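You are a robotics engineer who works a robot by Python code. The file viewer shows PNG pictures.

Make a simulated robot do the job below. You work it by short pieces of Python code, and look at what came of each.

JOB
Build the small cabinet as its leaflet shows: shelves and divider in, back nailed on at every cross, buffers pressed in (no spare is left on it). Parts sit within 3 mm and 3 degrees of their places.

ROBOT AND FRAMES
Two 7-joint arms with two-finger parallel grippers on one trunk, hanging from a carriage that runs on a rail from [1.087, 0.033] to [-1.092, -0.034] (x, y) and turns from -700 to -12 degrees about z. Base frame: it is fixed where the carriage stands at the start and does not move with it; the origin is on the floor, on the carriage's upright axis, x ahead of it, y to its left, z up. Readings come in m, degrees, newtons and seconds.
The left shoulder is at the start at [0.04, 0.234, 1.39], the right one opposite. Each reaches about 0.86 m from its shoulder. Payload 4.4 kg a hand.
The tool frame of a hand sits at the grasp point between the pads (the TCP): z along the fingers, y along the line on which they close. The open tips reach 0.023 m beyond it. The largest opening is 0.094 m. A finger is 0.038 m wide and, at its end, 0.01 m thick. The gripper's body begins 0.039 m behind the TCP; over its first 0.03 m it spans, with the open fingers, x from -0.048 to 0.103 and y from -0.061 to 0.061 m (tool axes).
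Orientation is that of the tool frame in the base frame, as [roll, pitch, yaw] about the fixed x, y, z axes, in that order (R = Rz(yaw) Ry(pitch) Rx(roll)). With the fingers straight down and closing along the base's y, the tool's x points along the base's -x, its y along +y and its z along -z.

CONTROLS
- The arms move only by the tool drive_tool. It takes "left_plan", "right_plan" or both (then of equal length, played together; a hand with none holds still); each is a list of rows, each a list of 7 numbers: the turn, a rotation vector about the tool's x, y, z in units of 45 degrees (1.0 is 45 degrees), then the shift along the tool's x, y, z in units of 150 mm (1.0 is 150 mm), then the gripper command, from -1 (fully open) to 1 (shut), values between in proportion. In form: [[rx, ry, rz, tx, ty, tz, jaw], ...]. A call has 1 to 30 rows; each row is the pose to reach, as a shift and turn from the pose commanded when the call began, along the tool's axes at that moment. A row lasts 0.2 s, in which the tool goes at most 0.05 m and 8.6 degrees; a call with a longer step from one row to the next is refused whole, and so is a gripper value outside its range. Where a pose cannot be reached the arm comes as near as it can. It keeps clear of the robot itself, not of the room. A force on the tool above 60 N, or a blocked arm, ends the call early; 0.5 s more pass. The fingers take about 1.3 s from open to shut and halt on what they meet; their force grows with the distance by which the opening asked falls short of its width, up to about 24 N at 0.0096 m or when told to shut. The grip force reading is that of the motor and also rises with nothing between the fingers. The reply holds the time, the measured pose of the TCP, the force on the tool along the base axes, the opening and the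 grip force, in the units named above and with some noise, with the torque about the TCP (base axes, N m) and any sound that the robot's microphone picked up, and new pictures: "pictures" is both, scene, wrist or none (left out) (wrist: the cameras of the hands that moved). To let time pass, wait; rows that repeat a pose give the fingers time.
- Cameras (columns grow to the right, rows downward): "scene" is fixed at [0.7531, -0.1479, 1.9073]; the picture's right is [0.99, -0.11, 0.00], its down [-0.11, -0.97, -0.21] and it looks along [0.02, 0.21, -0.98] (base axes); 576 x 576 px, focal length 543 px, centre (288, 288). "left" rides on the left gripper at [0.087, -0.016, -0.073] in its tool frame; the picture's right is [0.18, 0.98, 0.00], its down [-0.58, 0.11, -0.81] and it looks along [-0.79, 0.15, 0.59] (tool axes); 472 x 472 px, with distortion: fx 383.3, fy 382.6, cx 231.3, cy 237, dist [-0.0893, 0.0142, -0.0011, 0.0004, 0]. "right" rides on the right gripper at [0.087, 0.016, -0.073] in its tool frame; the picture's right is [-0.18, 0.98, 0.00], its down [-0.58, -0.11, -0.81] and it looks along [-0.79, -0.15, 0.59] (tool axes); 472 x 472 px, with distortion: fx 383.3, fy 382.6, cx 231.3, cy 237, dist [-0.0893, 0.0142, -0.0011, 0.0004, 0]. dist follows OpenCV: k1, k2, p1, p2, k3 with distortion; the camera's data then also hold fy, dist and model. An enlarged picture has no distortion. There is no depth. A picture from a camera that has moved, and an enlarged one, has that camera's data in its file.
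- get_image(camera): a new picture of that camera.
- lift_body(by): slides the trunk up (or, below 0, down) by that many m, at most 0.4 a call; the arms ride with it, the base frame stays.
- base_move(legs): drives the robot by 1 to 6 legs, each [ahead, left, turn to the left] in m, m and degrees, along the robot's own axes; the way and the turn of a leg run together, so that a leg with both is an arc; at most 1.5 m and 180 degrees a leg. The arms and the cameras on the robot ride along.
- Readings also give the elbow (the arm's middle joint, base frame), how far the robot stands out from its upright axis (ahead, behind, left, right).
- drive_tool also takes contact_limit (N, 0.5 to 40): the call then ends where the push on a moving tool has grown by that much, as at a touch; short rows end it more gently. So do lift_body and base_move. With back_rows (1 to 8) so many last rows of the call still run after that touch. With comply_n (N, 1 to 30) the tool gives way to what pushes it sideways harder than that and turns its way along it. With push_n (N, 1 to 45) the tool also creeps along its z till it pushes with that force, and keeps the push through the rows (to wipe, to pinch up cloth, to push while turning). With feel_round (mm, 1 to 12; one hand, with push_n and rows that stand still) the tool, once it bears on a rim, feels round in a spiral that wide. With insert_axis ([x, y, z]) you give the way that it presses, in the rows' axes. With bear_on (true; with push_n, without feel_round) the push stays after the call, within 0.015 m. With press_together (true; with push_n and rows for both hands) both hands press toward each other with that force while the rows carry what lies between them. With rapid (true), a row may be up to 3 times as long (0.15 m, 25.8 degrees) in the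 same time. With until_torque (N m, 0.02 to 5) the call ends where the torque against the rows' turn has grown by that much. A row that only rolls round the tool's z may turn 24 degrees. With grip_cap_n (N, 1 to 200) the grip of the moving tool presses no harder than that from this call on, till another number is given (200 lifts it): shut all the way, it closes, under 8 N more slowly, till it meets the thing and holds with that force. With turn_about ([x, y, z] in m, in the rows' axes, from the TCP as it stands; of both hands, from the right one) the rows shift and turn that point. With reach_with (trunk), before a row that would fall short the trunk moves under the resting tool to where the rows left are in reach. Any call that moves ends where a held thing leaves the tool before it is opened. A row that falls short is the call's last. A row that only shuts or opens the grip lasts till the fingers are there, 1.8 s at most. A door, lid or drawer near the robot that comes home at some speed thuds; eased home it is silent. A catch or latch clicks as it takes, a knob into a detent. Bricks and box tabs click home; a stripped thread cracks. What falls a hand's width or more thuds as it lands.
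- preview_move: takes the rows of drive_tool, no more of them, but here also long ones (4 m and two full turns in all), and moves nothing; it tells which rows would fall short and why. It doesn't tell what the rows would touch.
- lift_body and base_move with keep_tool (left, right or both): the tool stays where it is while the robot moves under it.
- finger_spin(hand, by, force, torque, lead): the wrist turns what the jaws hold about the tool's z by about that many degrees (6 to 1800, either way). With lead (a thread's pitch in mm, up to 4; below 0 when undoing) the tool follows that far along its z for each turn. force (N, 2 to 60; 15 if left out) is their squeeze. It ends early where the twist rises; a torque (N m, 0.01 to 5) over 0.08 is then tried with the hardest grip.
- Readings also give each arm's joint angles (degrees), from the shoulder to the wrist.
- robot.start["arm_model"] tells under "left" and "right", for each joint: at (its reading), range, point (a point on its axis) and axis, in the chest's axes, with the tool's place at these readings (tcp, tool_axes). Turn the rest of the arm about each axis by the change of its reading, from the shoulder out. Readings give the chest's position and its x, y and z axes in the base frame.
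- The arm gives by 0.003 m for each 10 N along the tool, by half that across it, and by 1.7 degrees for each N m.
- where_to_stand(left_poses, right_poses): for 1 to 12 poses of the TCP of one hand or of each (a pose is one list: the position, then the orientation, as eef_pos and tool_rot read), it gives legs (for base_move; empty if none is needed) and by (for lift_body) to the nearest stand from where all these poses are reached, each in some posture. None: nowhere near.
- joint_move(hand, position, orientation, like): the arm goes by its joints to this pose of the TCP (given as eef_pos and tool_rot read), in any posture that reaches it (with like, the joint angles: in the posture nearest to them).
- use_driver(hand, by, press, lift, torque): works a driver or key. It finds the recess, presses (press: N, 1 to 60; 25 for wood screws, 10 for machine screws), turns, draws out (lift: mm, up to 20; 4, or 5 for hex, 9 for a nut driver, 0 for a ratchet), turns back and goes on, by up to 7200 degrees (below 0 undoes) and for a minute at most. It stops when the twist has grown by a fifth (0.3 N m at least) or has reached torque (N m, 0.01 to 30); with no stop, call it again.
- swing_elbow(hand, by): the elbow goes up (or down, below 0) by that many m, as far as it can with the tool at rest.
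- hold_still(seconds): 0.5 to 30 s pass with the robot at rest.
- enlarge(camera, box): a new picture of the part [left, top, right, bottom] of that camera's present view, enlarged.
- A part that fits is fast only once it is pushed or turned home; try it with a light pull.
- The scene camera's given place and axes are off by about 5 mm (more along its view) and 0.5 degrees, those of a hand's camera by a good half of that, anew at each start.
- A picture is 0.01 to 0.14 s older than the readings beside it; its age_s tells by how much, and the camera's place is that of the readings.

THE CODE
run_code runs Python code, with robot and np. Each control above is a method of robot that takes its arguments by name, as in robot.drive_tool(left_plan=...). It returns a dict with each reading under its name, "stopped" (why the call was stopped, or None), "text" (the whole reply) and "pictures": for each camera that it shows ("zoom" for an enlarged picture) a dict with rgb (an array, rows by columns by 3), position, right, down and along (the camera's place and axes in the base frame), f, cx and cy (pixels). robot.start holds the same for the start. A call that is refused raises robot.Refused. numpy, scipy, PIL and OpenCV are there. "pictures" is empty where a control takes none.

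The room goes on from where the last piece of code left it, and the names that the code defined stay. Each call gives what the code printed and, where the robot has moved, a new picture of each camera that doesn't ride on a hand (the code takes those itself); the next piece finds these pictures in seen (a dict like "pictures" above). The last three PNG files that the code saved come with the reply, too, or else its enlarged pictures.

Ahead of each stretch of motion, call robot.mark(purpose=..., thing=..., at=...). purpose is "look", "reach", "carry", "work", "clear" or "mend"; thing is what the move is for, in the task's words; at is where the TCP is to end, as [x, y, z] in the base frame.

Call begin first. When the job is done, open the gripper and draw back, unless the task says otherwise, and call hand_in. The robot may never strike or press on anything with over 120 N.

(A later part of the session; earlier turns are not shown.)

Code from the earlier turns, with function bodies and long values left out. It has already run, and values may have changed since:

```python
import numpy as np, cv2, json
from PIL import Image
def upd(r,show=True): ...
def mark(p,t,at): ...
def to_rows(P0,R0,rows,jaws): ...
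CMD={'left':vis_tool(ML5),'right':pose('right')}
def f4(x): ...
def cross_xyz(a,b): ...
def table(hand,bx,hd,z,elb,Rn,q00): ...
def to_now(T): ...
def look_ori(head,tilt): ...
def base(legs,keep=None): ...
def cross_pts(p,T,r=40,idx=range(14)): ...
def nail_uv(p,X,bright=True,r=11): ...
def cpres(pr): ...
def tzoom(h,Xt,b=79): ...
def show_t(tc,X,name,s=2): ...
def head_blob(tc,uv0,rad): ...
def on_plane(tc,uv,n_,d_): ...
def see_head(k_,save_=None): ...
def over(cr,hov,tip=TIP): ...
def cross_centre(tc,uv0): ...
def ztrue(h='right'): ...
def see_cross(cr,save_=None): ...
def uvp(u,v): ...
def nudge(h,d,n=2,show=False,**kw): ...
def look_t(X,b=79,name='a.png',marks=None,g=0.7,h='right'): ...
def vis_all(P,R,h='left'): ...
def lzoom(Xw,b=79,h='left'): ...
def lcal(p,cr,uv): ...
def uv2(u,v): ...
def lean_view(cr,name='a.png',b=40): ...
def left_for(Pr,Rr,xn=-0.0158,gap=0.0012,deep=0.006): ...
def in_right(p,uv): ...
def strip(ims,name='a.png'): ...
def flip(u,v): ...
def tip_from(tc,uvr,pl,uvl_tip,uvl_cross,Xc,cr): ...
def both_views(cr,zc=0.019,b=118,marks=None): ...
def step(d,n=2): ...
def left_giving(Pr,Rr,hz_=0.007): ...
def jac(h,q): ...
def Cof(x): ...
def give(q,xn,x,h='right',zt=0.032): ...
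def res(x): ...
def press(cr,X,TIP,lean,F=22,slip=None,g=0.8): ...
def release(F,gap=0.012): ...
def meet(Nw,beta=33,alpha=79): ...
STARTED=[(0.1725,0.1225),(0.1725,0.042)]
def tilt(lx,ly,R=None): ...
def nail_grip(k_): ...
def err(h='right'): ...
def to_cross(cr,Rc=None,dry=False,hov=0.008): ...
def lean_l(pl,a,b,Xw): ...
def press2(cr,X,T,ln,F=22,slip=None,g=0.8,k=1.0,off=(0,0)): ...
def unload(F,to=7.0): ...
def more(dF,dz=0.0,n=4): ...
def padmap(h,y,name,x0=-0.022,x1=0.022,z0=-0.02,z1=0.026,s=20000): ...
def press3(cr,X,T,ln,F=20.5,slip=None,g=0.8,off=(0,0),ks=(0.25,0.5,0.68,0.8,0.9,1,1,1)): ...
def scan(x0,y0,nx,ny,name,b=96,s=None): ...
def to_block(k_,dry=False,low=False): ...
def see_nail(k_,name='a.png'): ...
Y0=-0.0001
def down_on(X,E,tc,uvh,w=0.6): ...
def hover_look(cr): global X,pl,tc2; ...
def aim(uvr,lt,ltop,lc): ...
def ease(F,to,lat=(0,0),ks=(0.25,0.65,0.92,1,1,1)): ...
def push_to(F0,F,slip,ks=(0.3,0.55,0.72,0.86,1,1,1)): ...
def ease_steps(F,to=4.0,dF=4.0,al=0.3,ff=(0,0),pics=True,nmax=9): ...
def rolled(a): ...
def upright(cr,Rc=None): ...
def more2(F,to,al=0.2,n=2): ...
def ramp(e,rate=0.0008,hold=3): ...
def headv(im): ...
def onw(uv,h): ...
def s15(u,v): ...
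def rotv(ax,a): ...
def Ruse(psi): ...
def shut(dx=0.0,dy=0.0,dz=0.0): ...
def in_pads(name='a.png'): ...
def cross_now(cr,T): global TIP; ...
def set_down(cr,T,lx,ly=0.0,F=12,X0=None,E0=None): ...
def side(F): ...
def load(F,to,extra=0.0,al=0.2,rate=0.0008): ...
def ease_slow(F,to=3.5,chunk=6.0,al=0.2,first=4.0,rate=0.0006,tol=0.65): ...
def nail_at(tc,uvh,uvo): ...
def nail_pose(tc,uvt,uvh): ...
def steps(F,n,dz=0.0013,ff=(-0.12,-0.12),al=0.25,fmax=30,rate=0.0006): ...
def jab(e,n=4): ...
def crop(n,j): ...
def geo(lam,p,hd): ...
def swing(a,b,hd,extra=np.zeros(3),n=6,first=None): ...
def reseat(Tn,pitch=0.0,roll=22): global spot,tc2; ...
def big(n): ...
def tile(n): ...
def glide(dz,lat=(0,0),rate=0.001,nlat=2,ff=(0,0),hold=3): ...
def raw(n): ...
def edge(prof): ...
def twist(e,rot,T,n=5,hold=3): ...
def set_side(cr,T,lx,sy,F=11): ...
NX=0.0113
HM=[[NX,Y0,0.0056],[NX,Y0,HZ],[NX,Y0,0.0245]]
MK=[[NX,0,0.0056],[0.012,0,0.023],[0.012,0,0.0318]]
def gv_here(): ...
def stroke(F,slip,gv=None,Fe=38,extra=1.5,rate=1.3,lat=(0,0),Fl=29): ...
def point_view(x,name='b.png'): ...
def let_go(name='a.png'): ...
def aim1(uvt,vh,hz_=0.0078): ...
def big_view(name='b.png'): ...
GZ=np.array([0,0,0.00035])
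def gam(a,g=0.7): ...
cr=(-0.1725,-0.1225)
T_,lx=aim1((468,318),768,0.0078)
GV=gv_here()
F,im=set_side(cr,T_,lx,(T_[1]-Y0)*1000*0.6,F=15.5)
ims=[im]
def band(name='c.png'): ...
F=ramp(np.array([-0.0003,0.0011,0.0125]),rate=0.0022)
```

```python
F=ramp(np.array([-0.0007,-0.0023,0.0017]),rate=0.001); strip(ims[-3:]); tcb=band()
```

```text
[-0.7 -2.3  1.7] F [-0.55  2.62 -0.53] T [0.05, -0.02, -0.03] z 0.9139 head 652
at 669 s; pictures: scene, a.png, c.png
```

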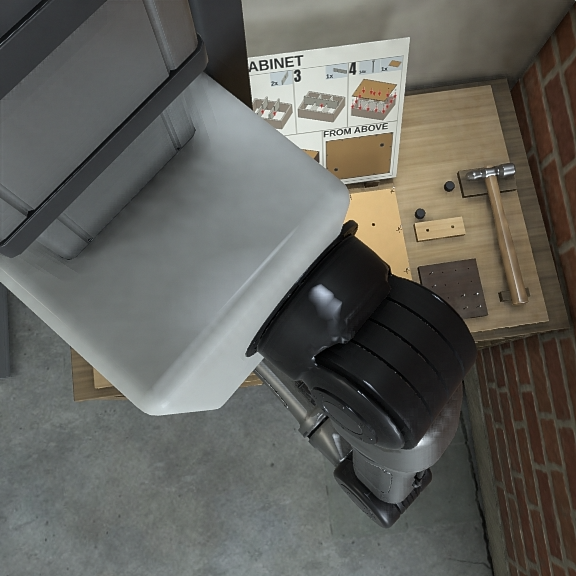

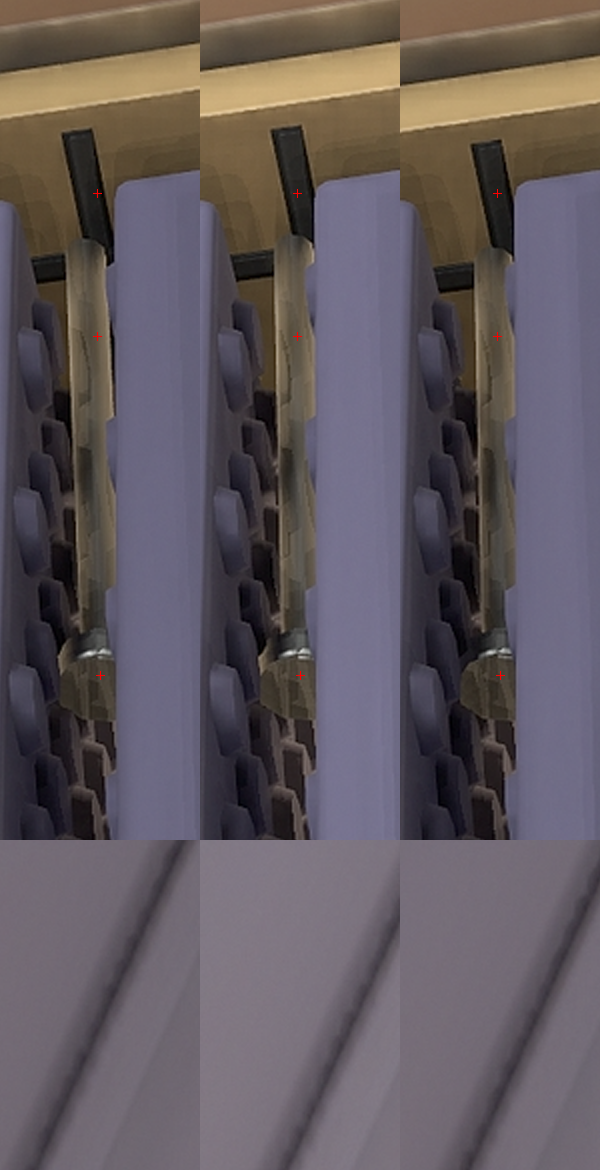

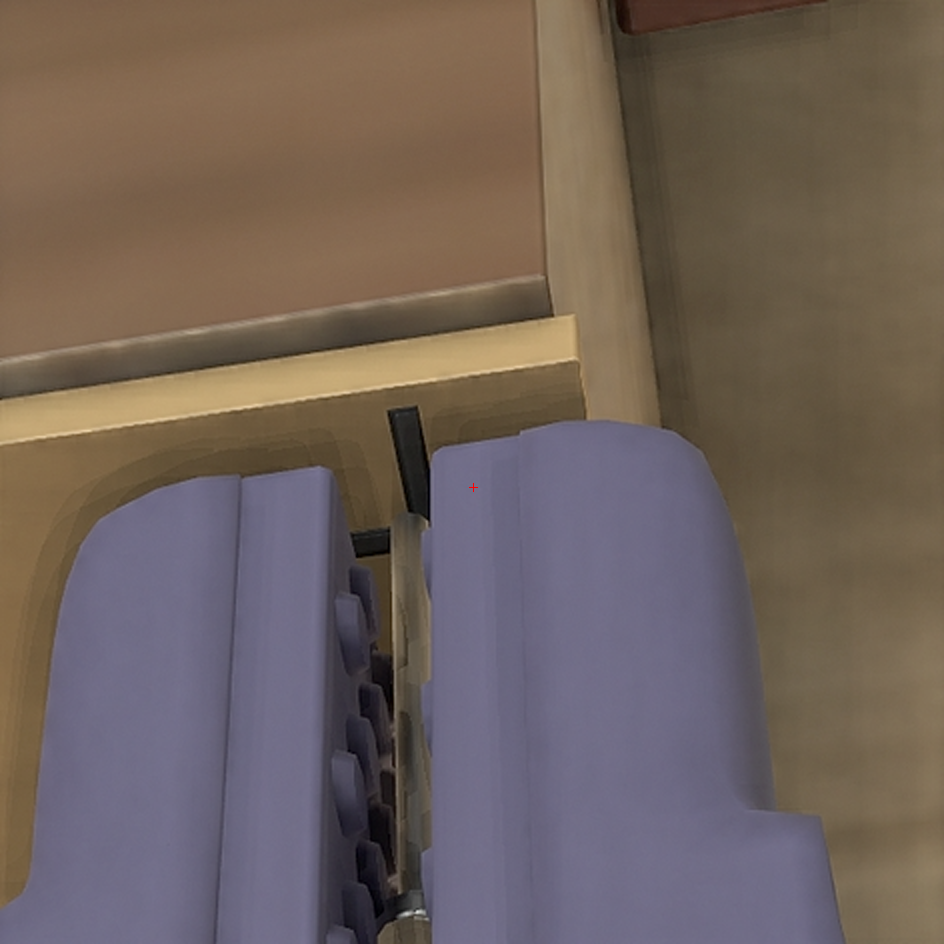

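```python
F=ramp(np.array([-0.0002,0.0001,0.0015]),rate=0.0008); strip(ims[-3:]); tcb=band()
```

```text
[-0.2  0.1  1.5] F [-0.03  2.82  0.  ] T [0.02, -0.04, 0.01] z 0.914 head 655
at 670 s; pictures: scene, a.png, c.png
```

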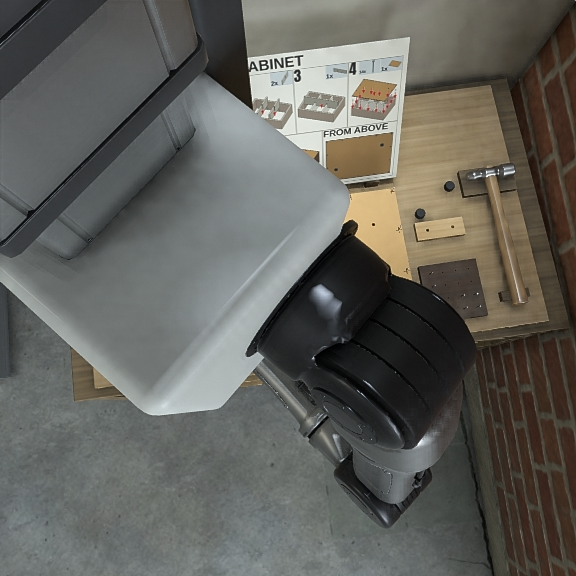

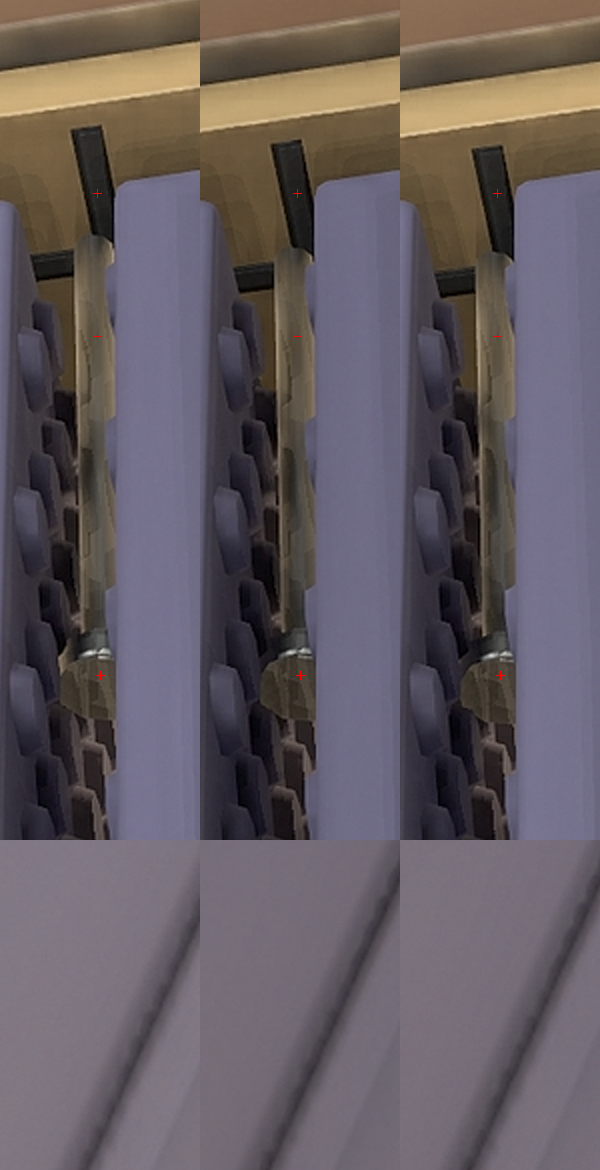

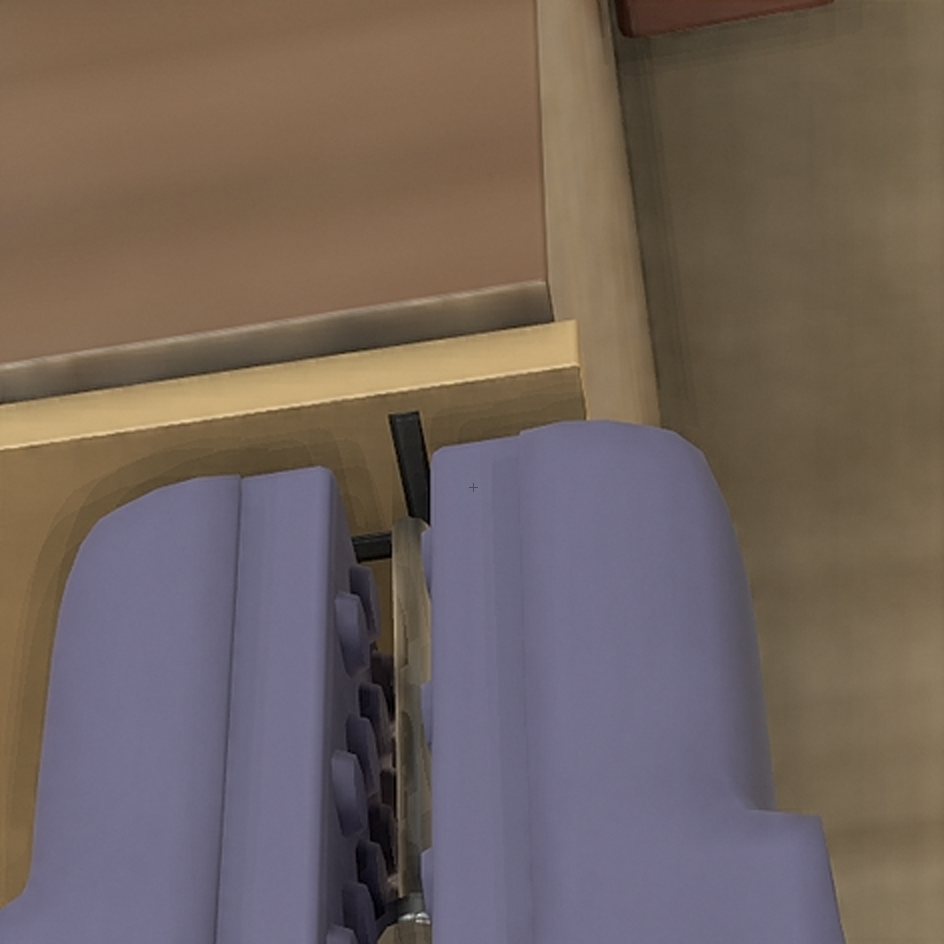

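```python
F=ramp(np.array([0.0,0.0002,0.0020]),rate=0.001); strip(ims[-3:]); tcb=band()
```

```text
[0.  0.2 2. ] F [ 0.75  0.25 -1.17] T [-0.01, -0.02, 0.06] z 0.9153 head 657
at 672 s; pictures: scene, a.png, c.png
```

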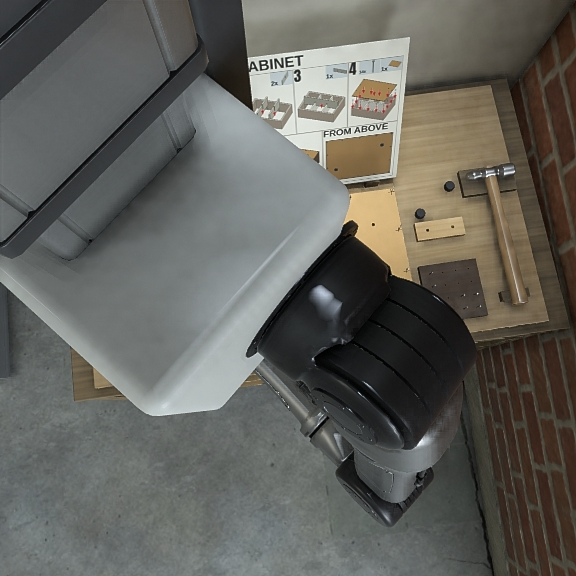

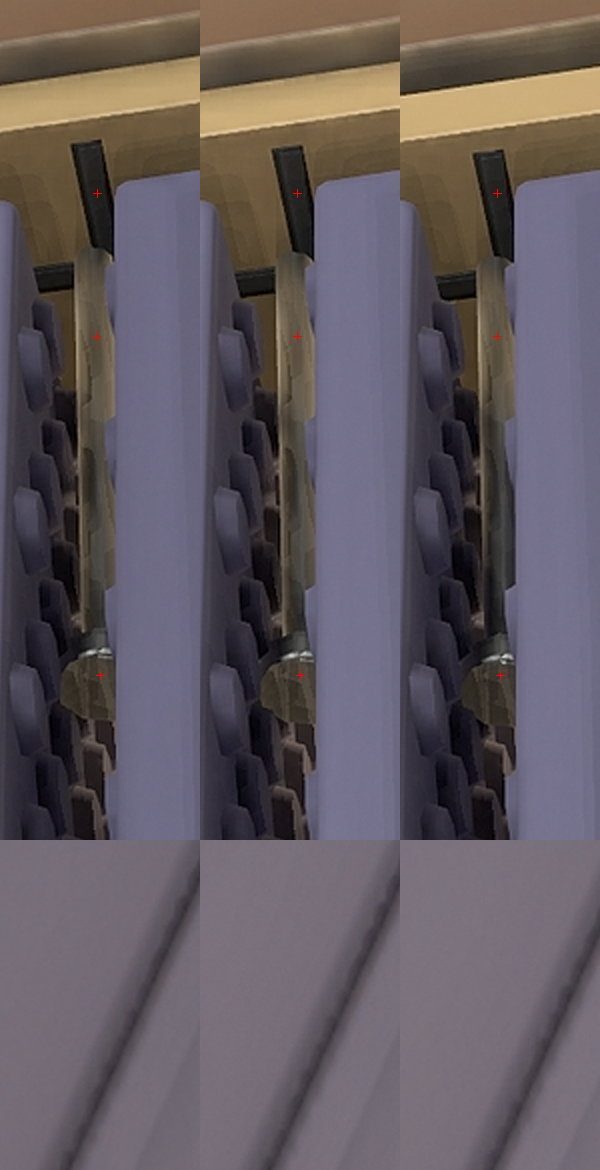

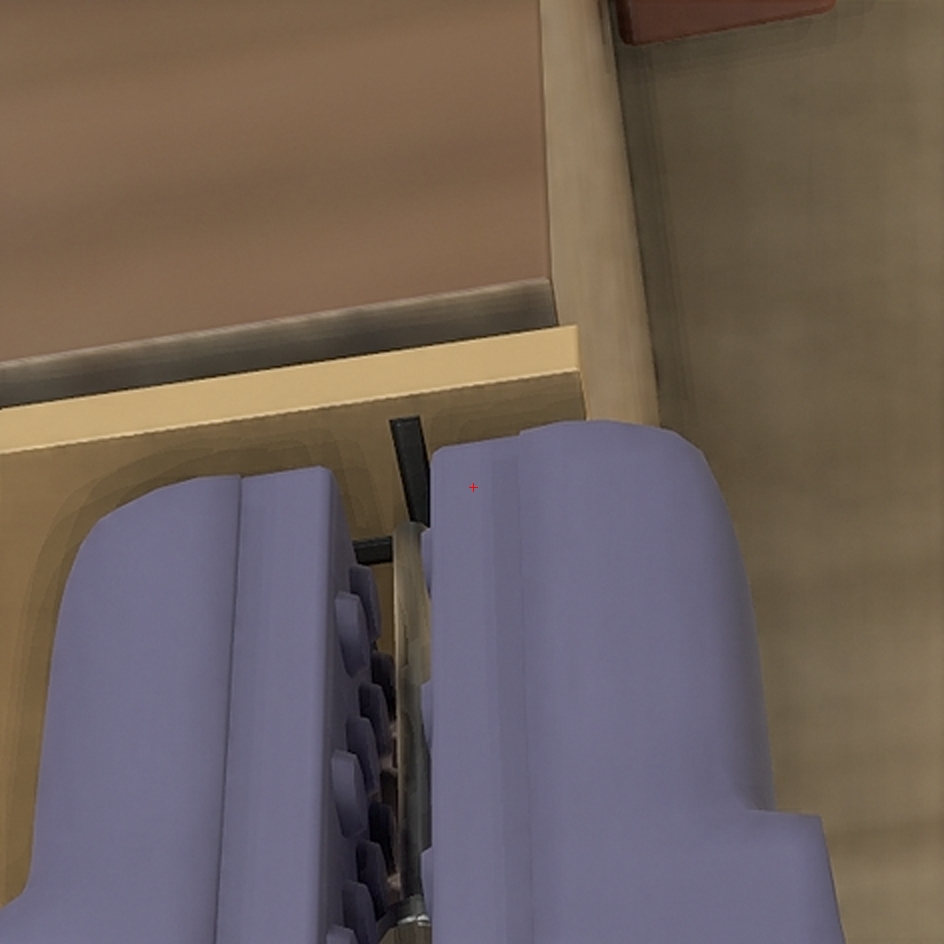

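```python
P,R=CMD['right']; pts=[(0.2,-0.7,0),(0.3,-1.2,-0.6),(0.3,-1.2,-1.8),(0.3,-1.2,-3.0)]+[(0.3,-1.2,-3.8)]*4
rows=[(P+np.array(p_)*0.001,R,0) for p_ in pts]
r=robot.drive_tool(right_plan=to_rows(P,R,rows,[1.0]*len(rows)),pictures='none'); upd(r,False); CMD['right']=rows[-1][:2]
F=np.array(r['right_mean force']); print(F,r['right_eef_pos']); ims.append(both_views(cr,marks=MK)); strip(ims[-3:]); tcb=band()
```

```text
[ 2.15 -0.16  6.34] [0.6673, -0.0093, 0.9138]
at 673 s; pictures: scene, a.png, c.png
```

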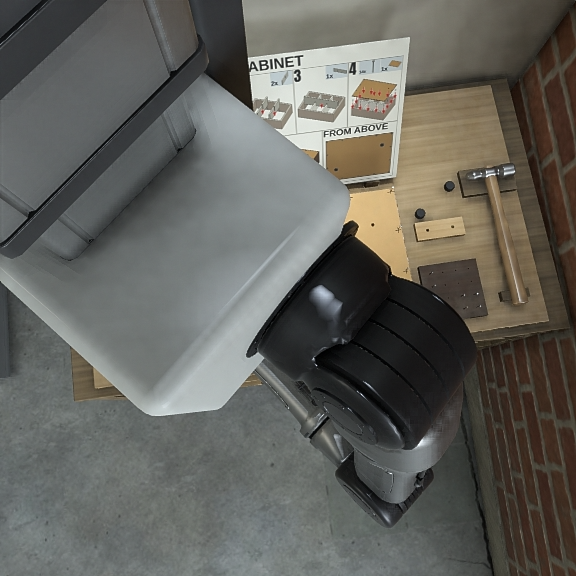

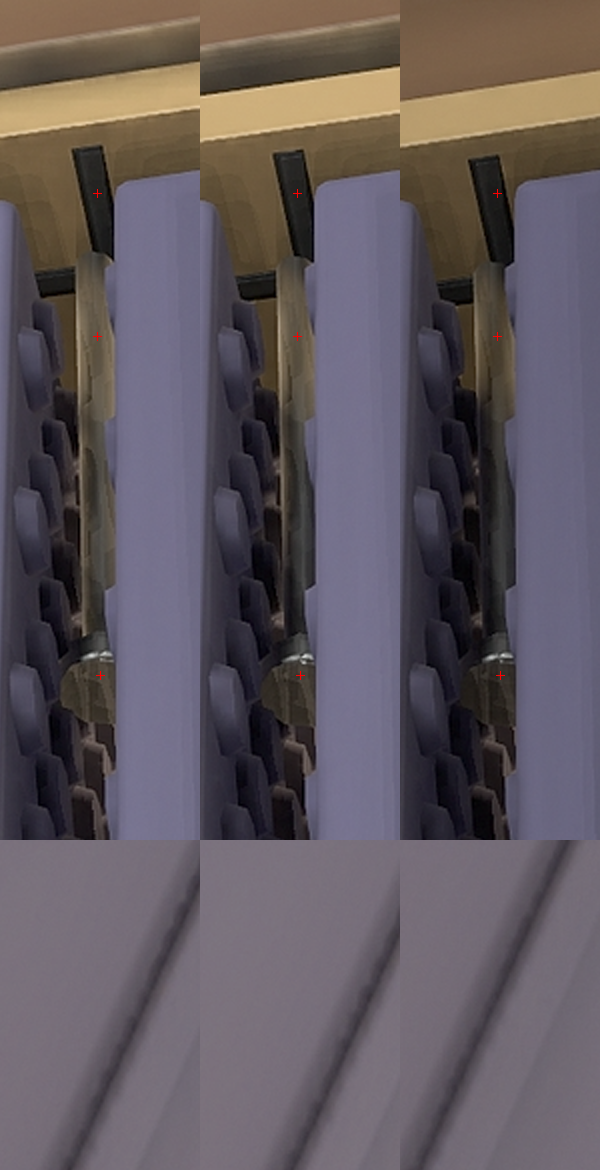

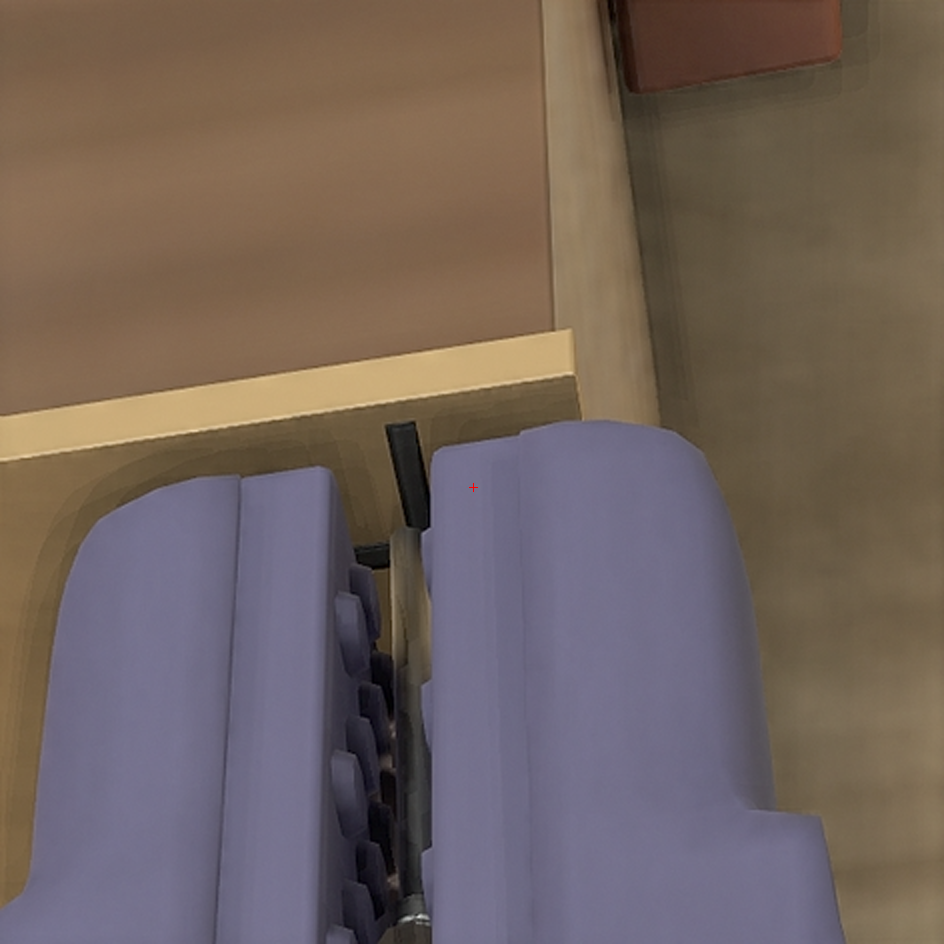

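```python
o=[]
for b in (0.03,0.08,0.13):
    p=lzoom(cross_xyz(-0.18,b)+[0,0,-0.003],50 if b<0.1 else 30); o.append(gam(p['rgb'])[::-1,::-1])
Image.fromarray(np.hstack(o)).resize((1770,590),Image.BICUBIC).save('b.png'); print(p['f'],np.linalg.norm(p['position']-cross_xyz(-0.18,0.13)),p['position'])
```

```text
5542.6 0.3036678174133934 [0.4103 0.0777 0.9786]
at 673 s; pictures: b.png
```

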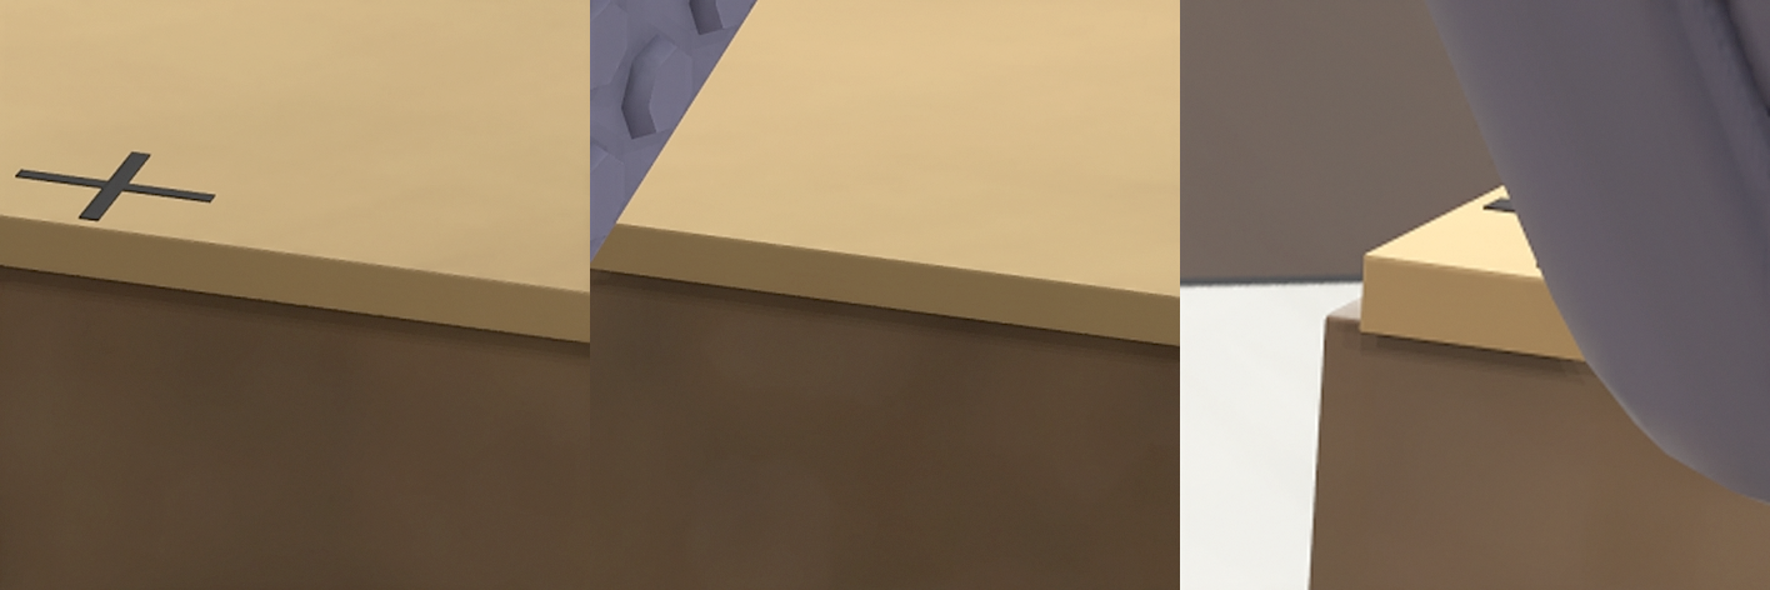

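```python
P,R=CMD['right']; pts=[(0.6,0.0,1.6),(0.9,0.3,3.2),(1.0,1.4,4.0),(1.1,2.3,3.6),(1.2,2.3,2.2),(1.2,2.3,0.9)]+[(1.2,2.3,0.0)]*4
rows=[(P+np.array(p_)*0.001,R,0) for p_ in pts]
r=robot.drive_tool(right_plan=to_rows(P,R,rows,[1.0]*len(rows)),pictures='none'); upd(r,False); CMD['right']=rows[-1][:2]
F=np.array(r['right_mean force']); print(F,r['right_eef_pos']); ims.append(both_views(cr,marks=MK)); strip(ims[-3:]); tcb=band()
def corner(name='b.png'):
    o=[]
    for b in (0.03,0.08,0.13):
        p=lzoom(cross_xyz(-0.18,b)+[0,0,-0.003],50 if b<0.1 else 30); o.append(gam(p['rgb'])[::-1,::-1])
    Image.fromarray(np.hstack(o)).resize((1770,590),Image.BICUBIC).save(name)
corner()
```

```text
[-1.89 -0.14  2.88] [0.6675, -0.0059, 0.9138]
at 675 s; pictures: scene, a.png, c.png, b.png
```

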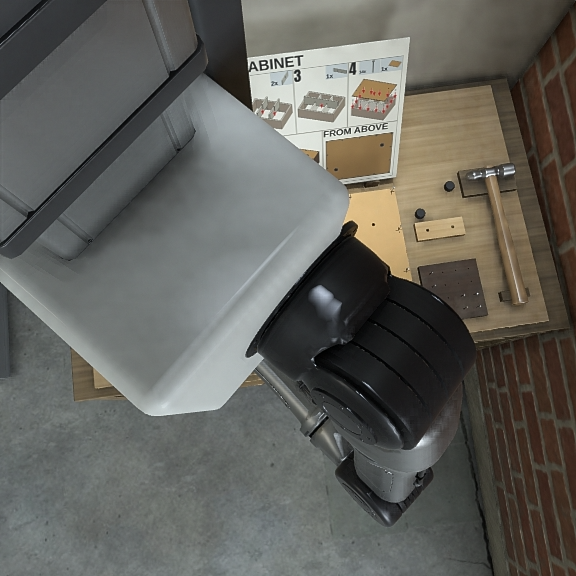

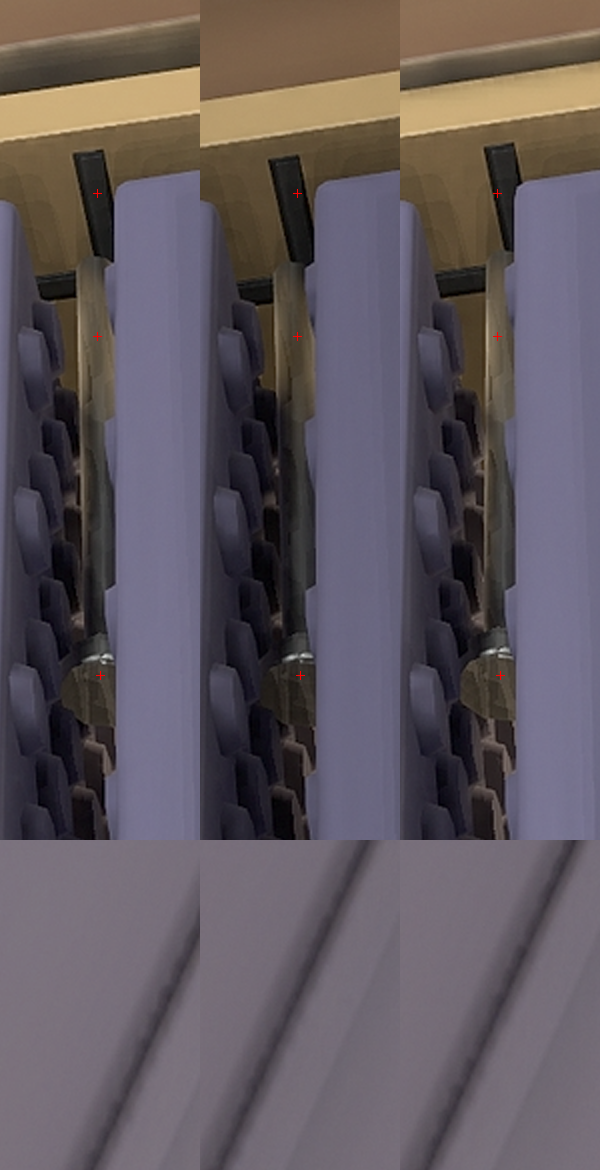

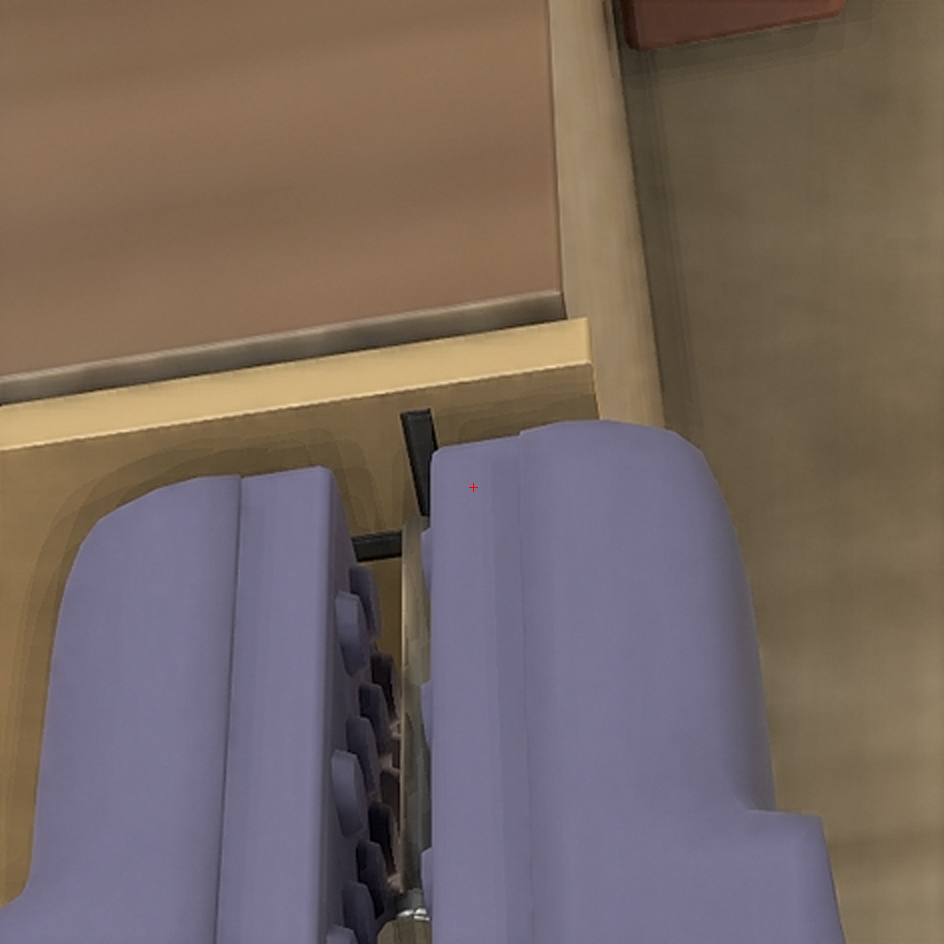

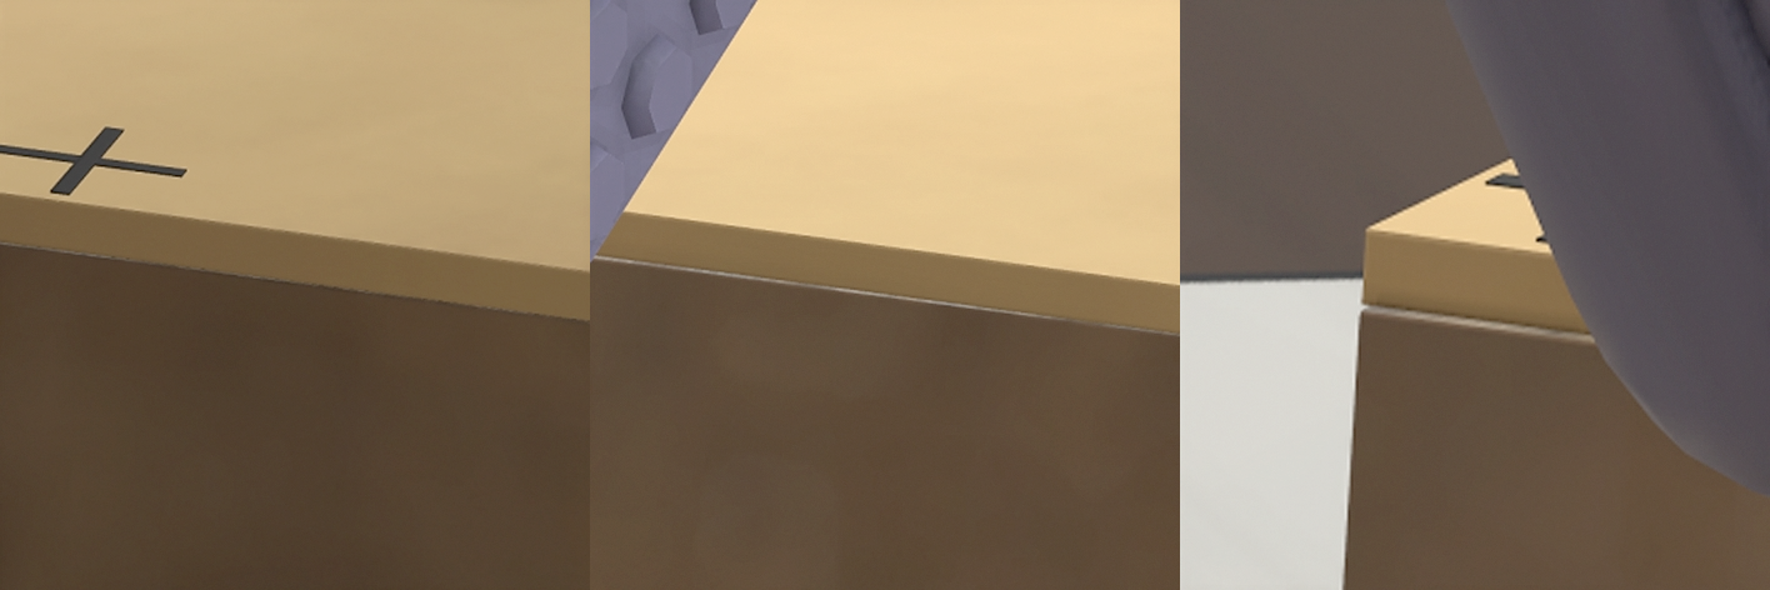

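```python
mark('work','nail',CMD['right'][0]+[0,0,-0.001])
P,R=CMD['right']; pts=[(-0.6,-0.3,-1.8),(-0.6,-0.6,-4),(-0.3,-0.9,-6.2),(-0.1,-1.3,-8.4),(0.1,-1.6,-10.6),(0.2,-1.9,-12.8),(0.3,-2.1,-15),(0.3,-2.1,-16.6)]+[(0.3,-2.1,-17.2)]*4
rows=[(P+np.array(p_)*0.001,R,0) for p_ in pts]
r=robot.drive_tool(right_plan=to_rows(P,R,rows,[1.0]*len(rows)),pictures='none'); upd(r,False); CMD['right']=rows[-1][:2]
F=np.array(r['right_mean force']); print(F,r['right_eef_pos'],r['stopped']); ims.append(both_views(cr,marks=MK)); print(headv(ims[-1])); strip(ims[-3:]); tcb=band()
```

```text
[ 0.39  0.47 38.15] [0.6675, -0.0065, 0.9085] None
661
at 678 s; pictures: scene, a.png, c.png
```

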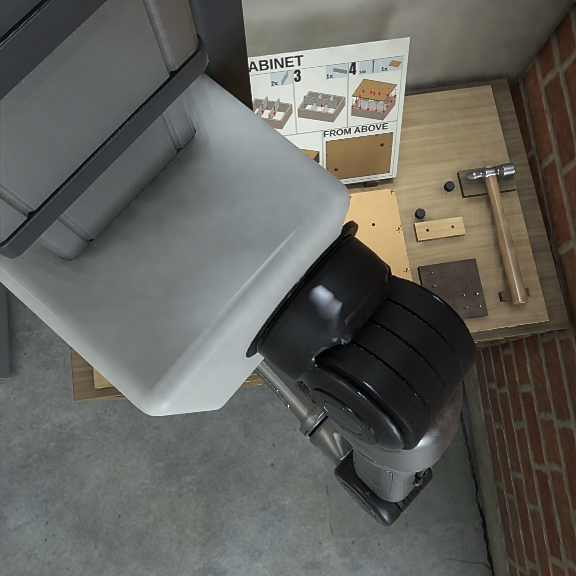

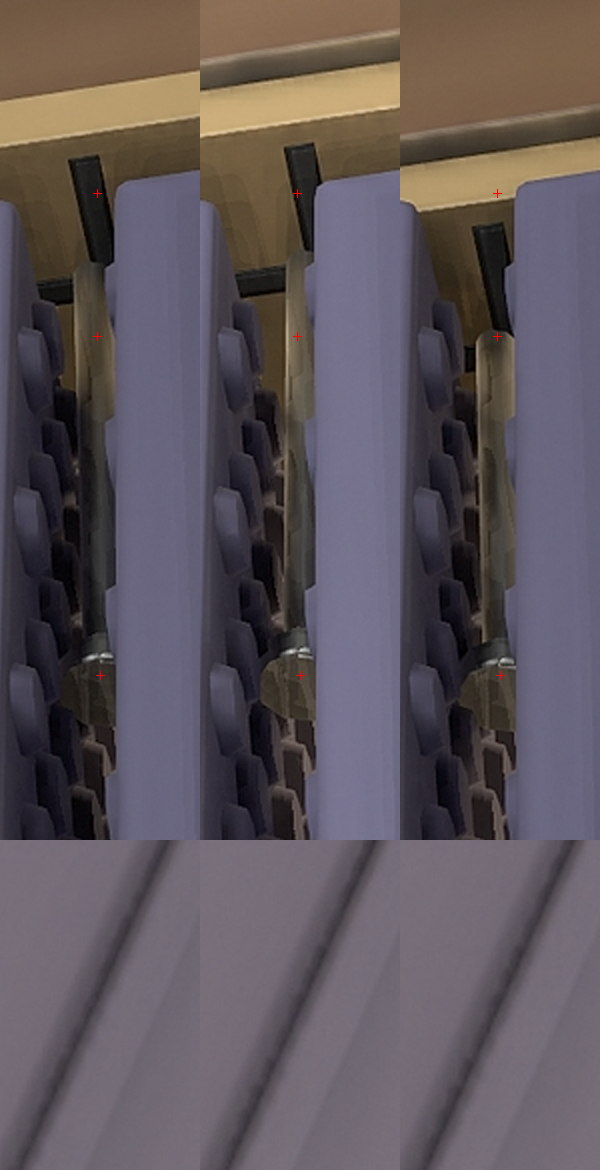

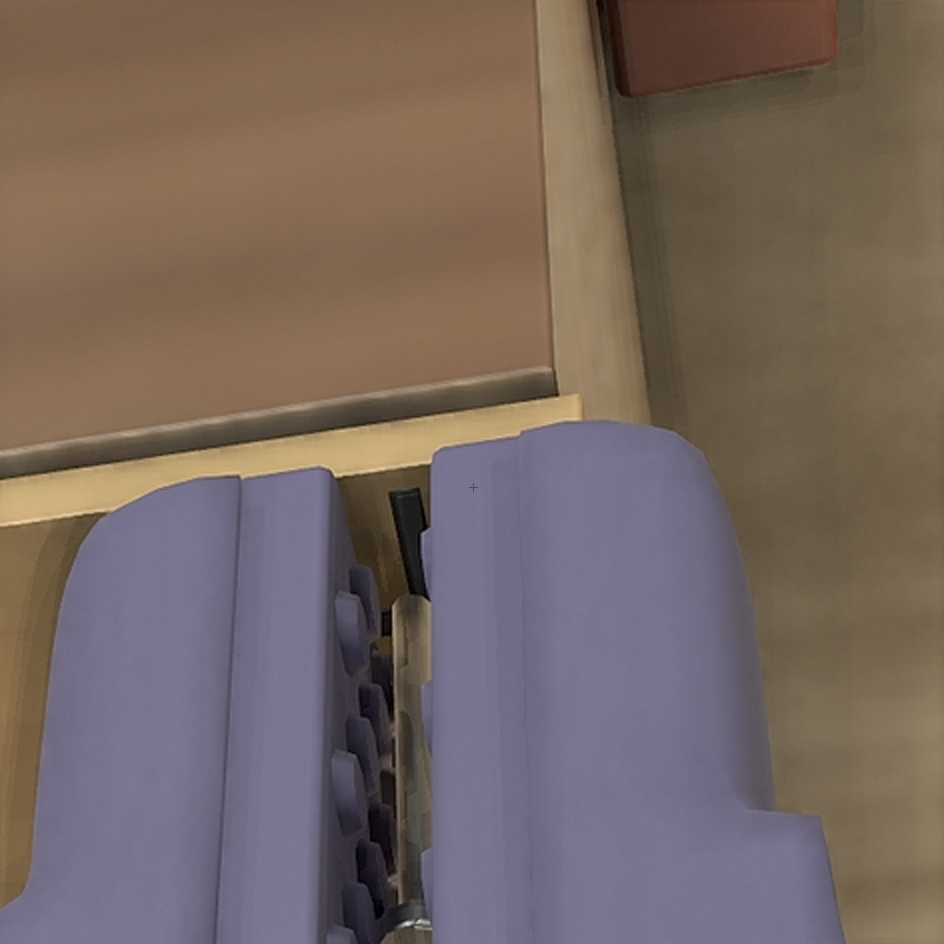

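```python
tc2=let_go('b.png'); STARTED.append(cr); k=(2,2); r=to_block(k); X,E,tc=see_nail(k)
```

```text
679.0 [0.6677, -0.0064, 0.9085] [0.3, -0.4, 0.6] None []
sim 21 rows q [ 20.  39. -63.  71.  45. -54. -16.] elb [ 1.061 -0.199  1.205] err 0.0 0.0 margin 20.0 j 4 {}
at block [1.1421, 0.0393, 0.8357] None
err [-0.1 -0.4 -0.8] head in tool [11.4 -0.2 34.4] expected [11.4  0.4 34.4] dia 3.21
at 684 s; pictures: scene, b.png, a.png
```

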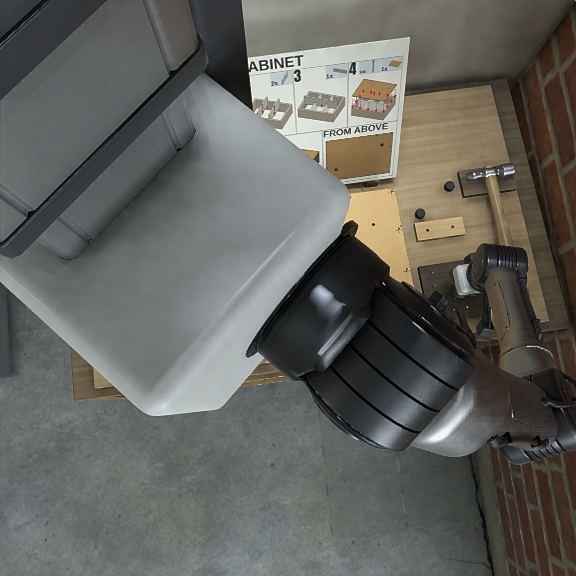

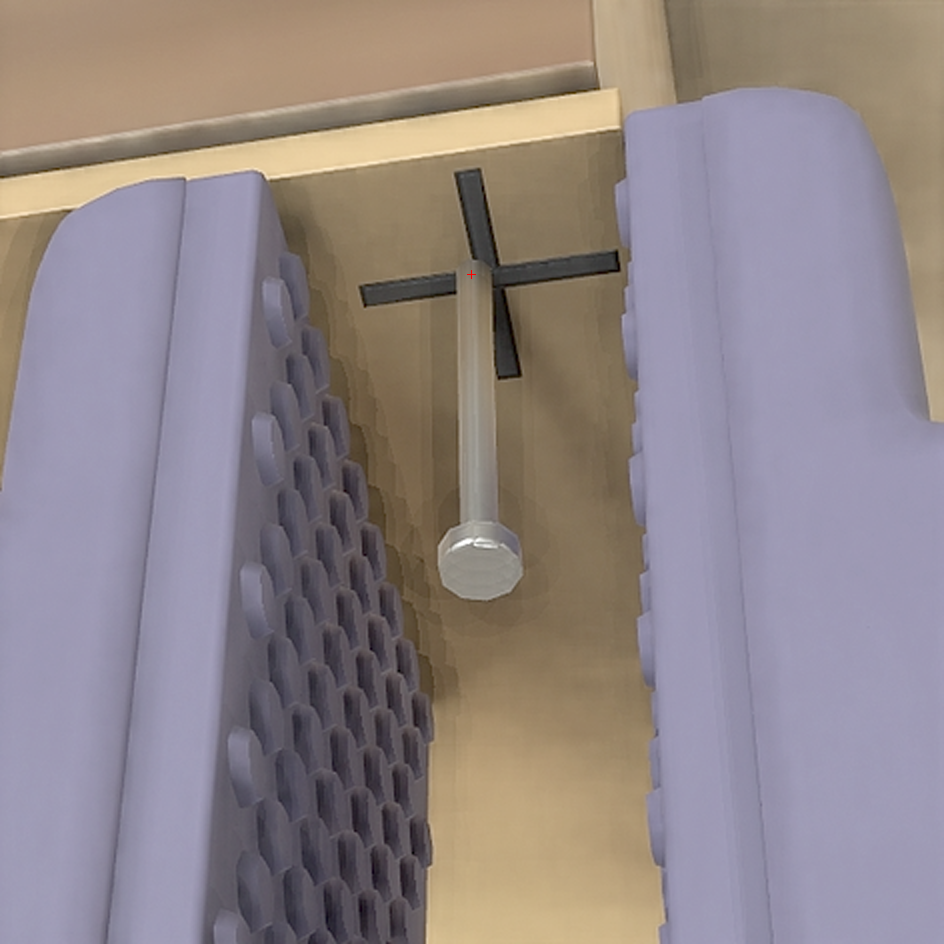

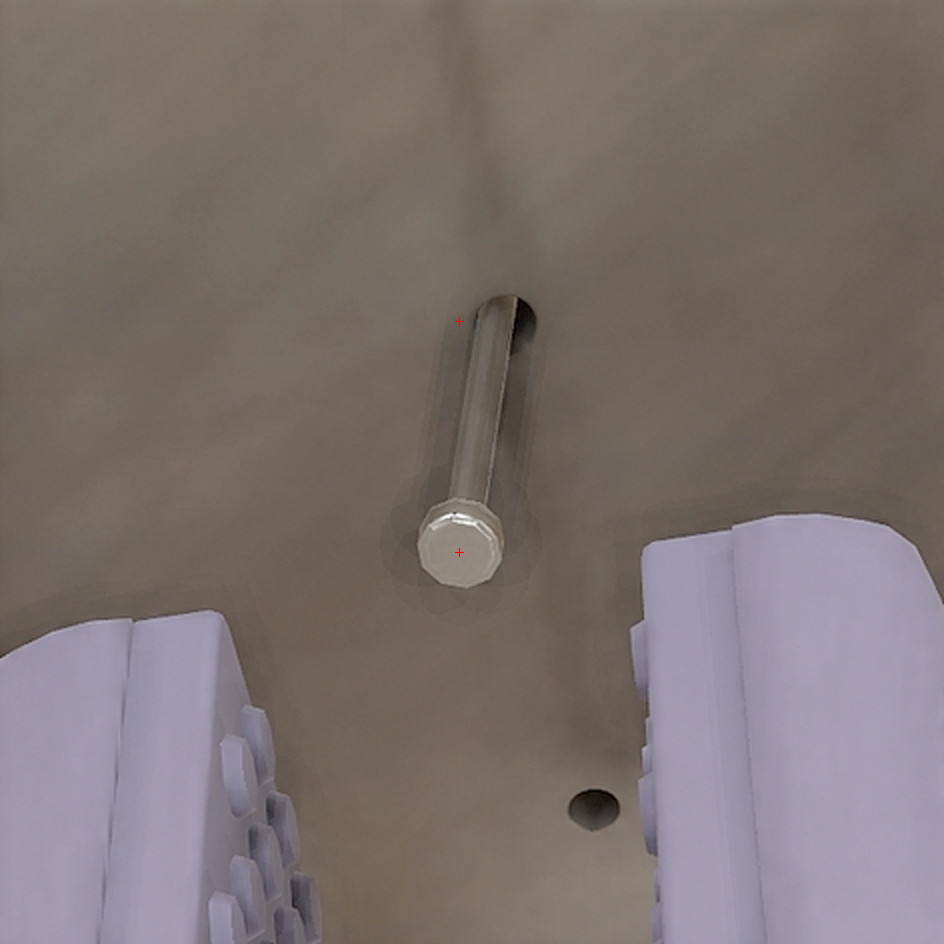

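```python
r=down_on(X+[-0.0007,0,-0.0006],E,tc,(505,322)); tc=look_t([NX,0,0.015],100,marks=HM)
```

```text
hole [11.4  1.8 50.5] lean x,y (deg) [1.4 4.5]
down [-0.6  1.7 25.7] [1.1412, 0.0391, 0.8098] [-0.9, 0.6, 0.5] None err [-0.1 -0.5 -0.5]
at 685 s; pictures: scene, a.png
```

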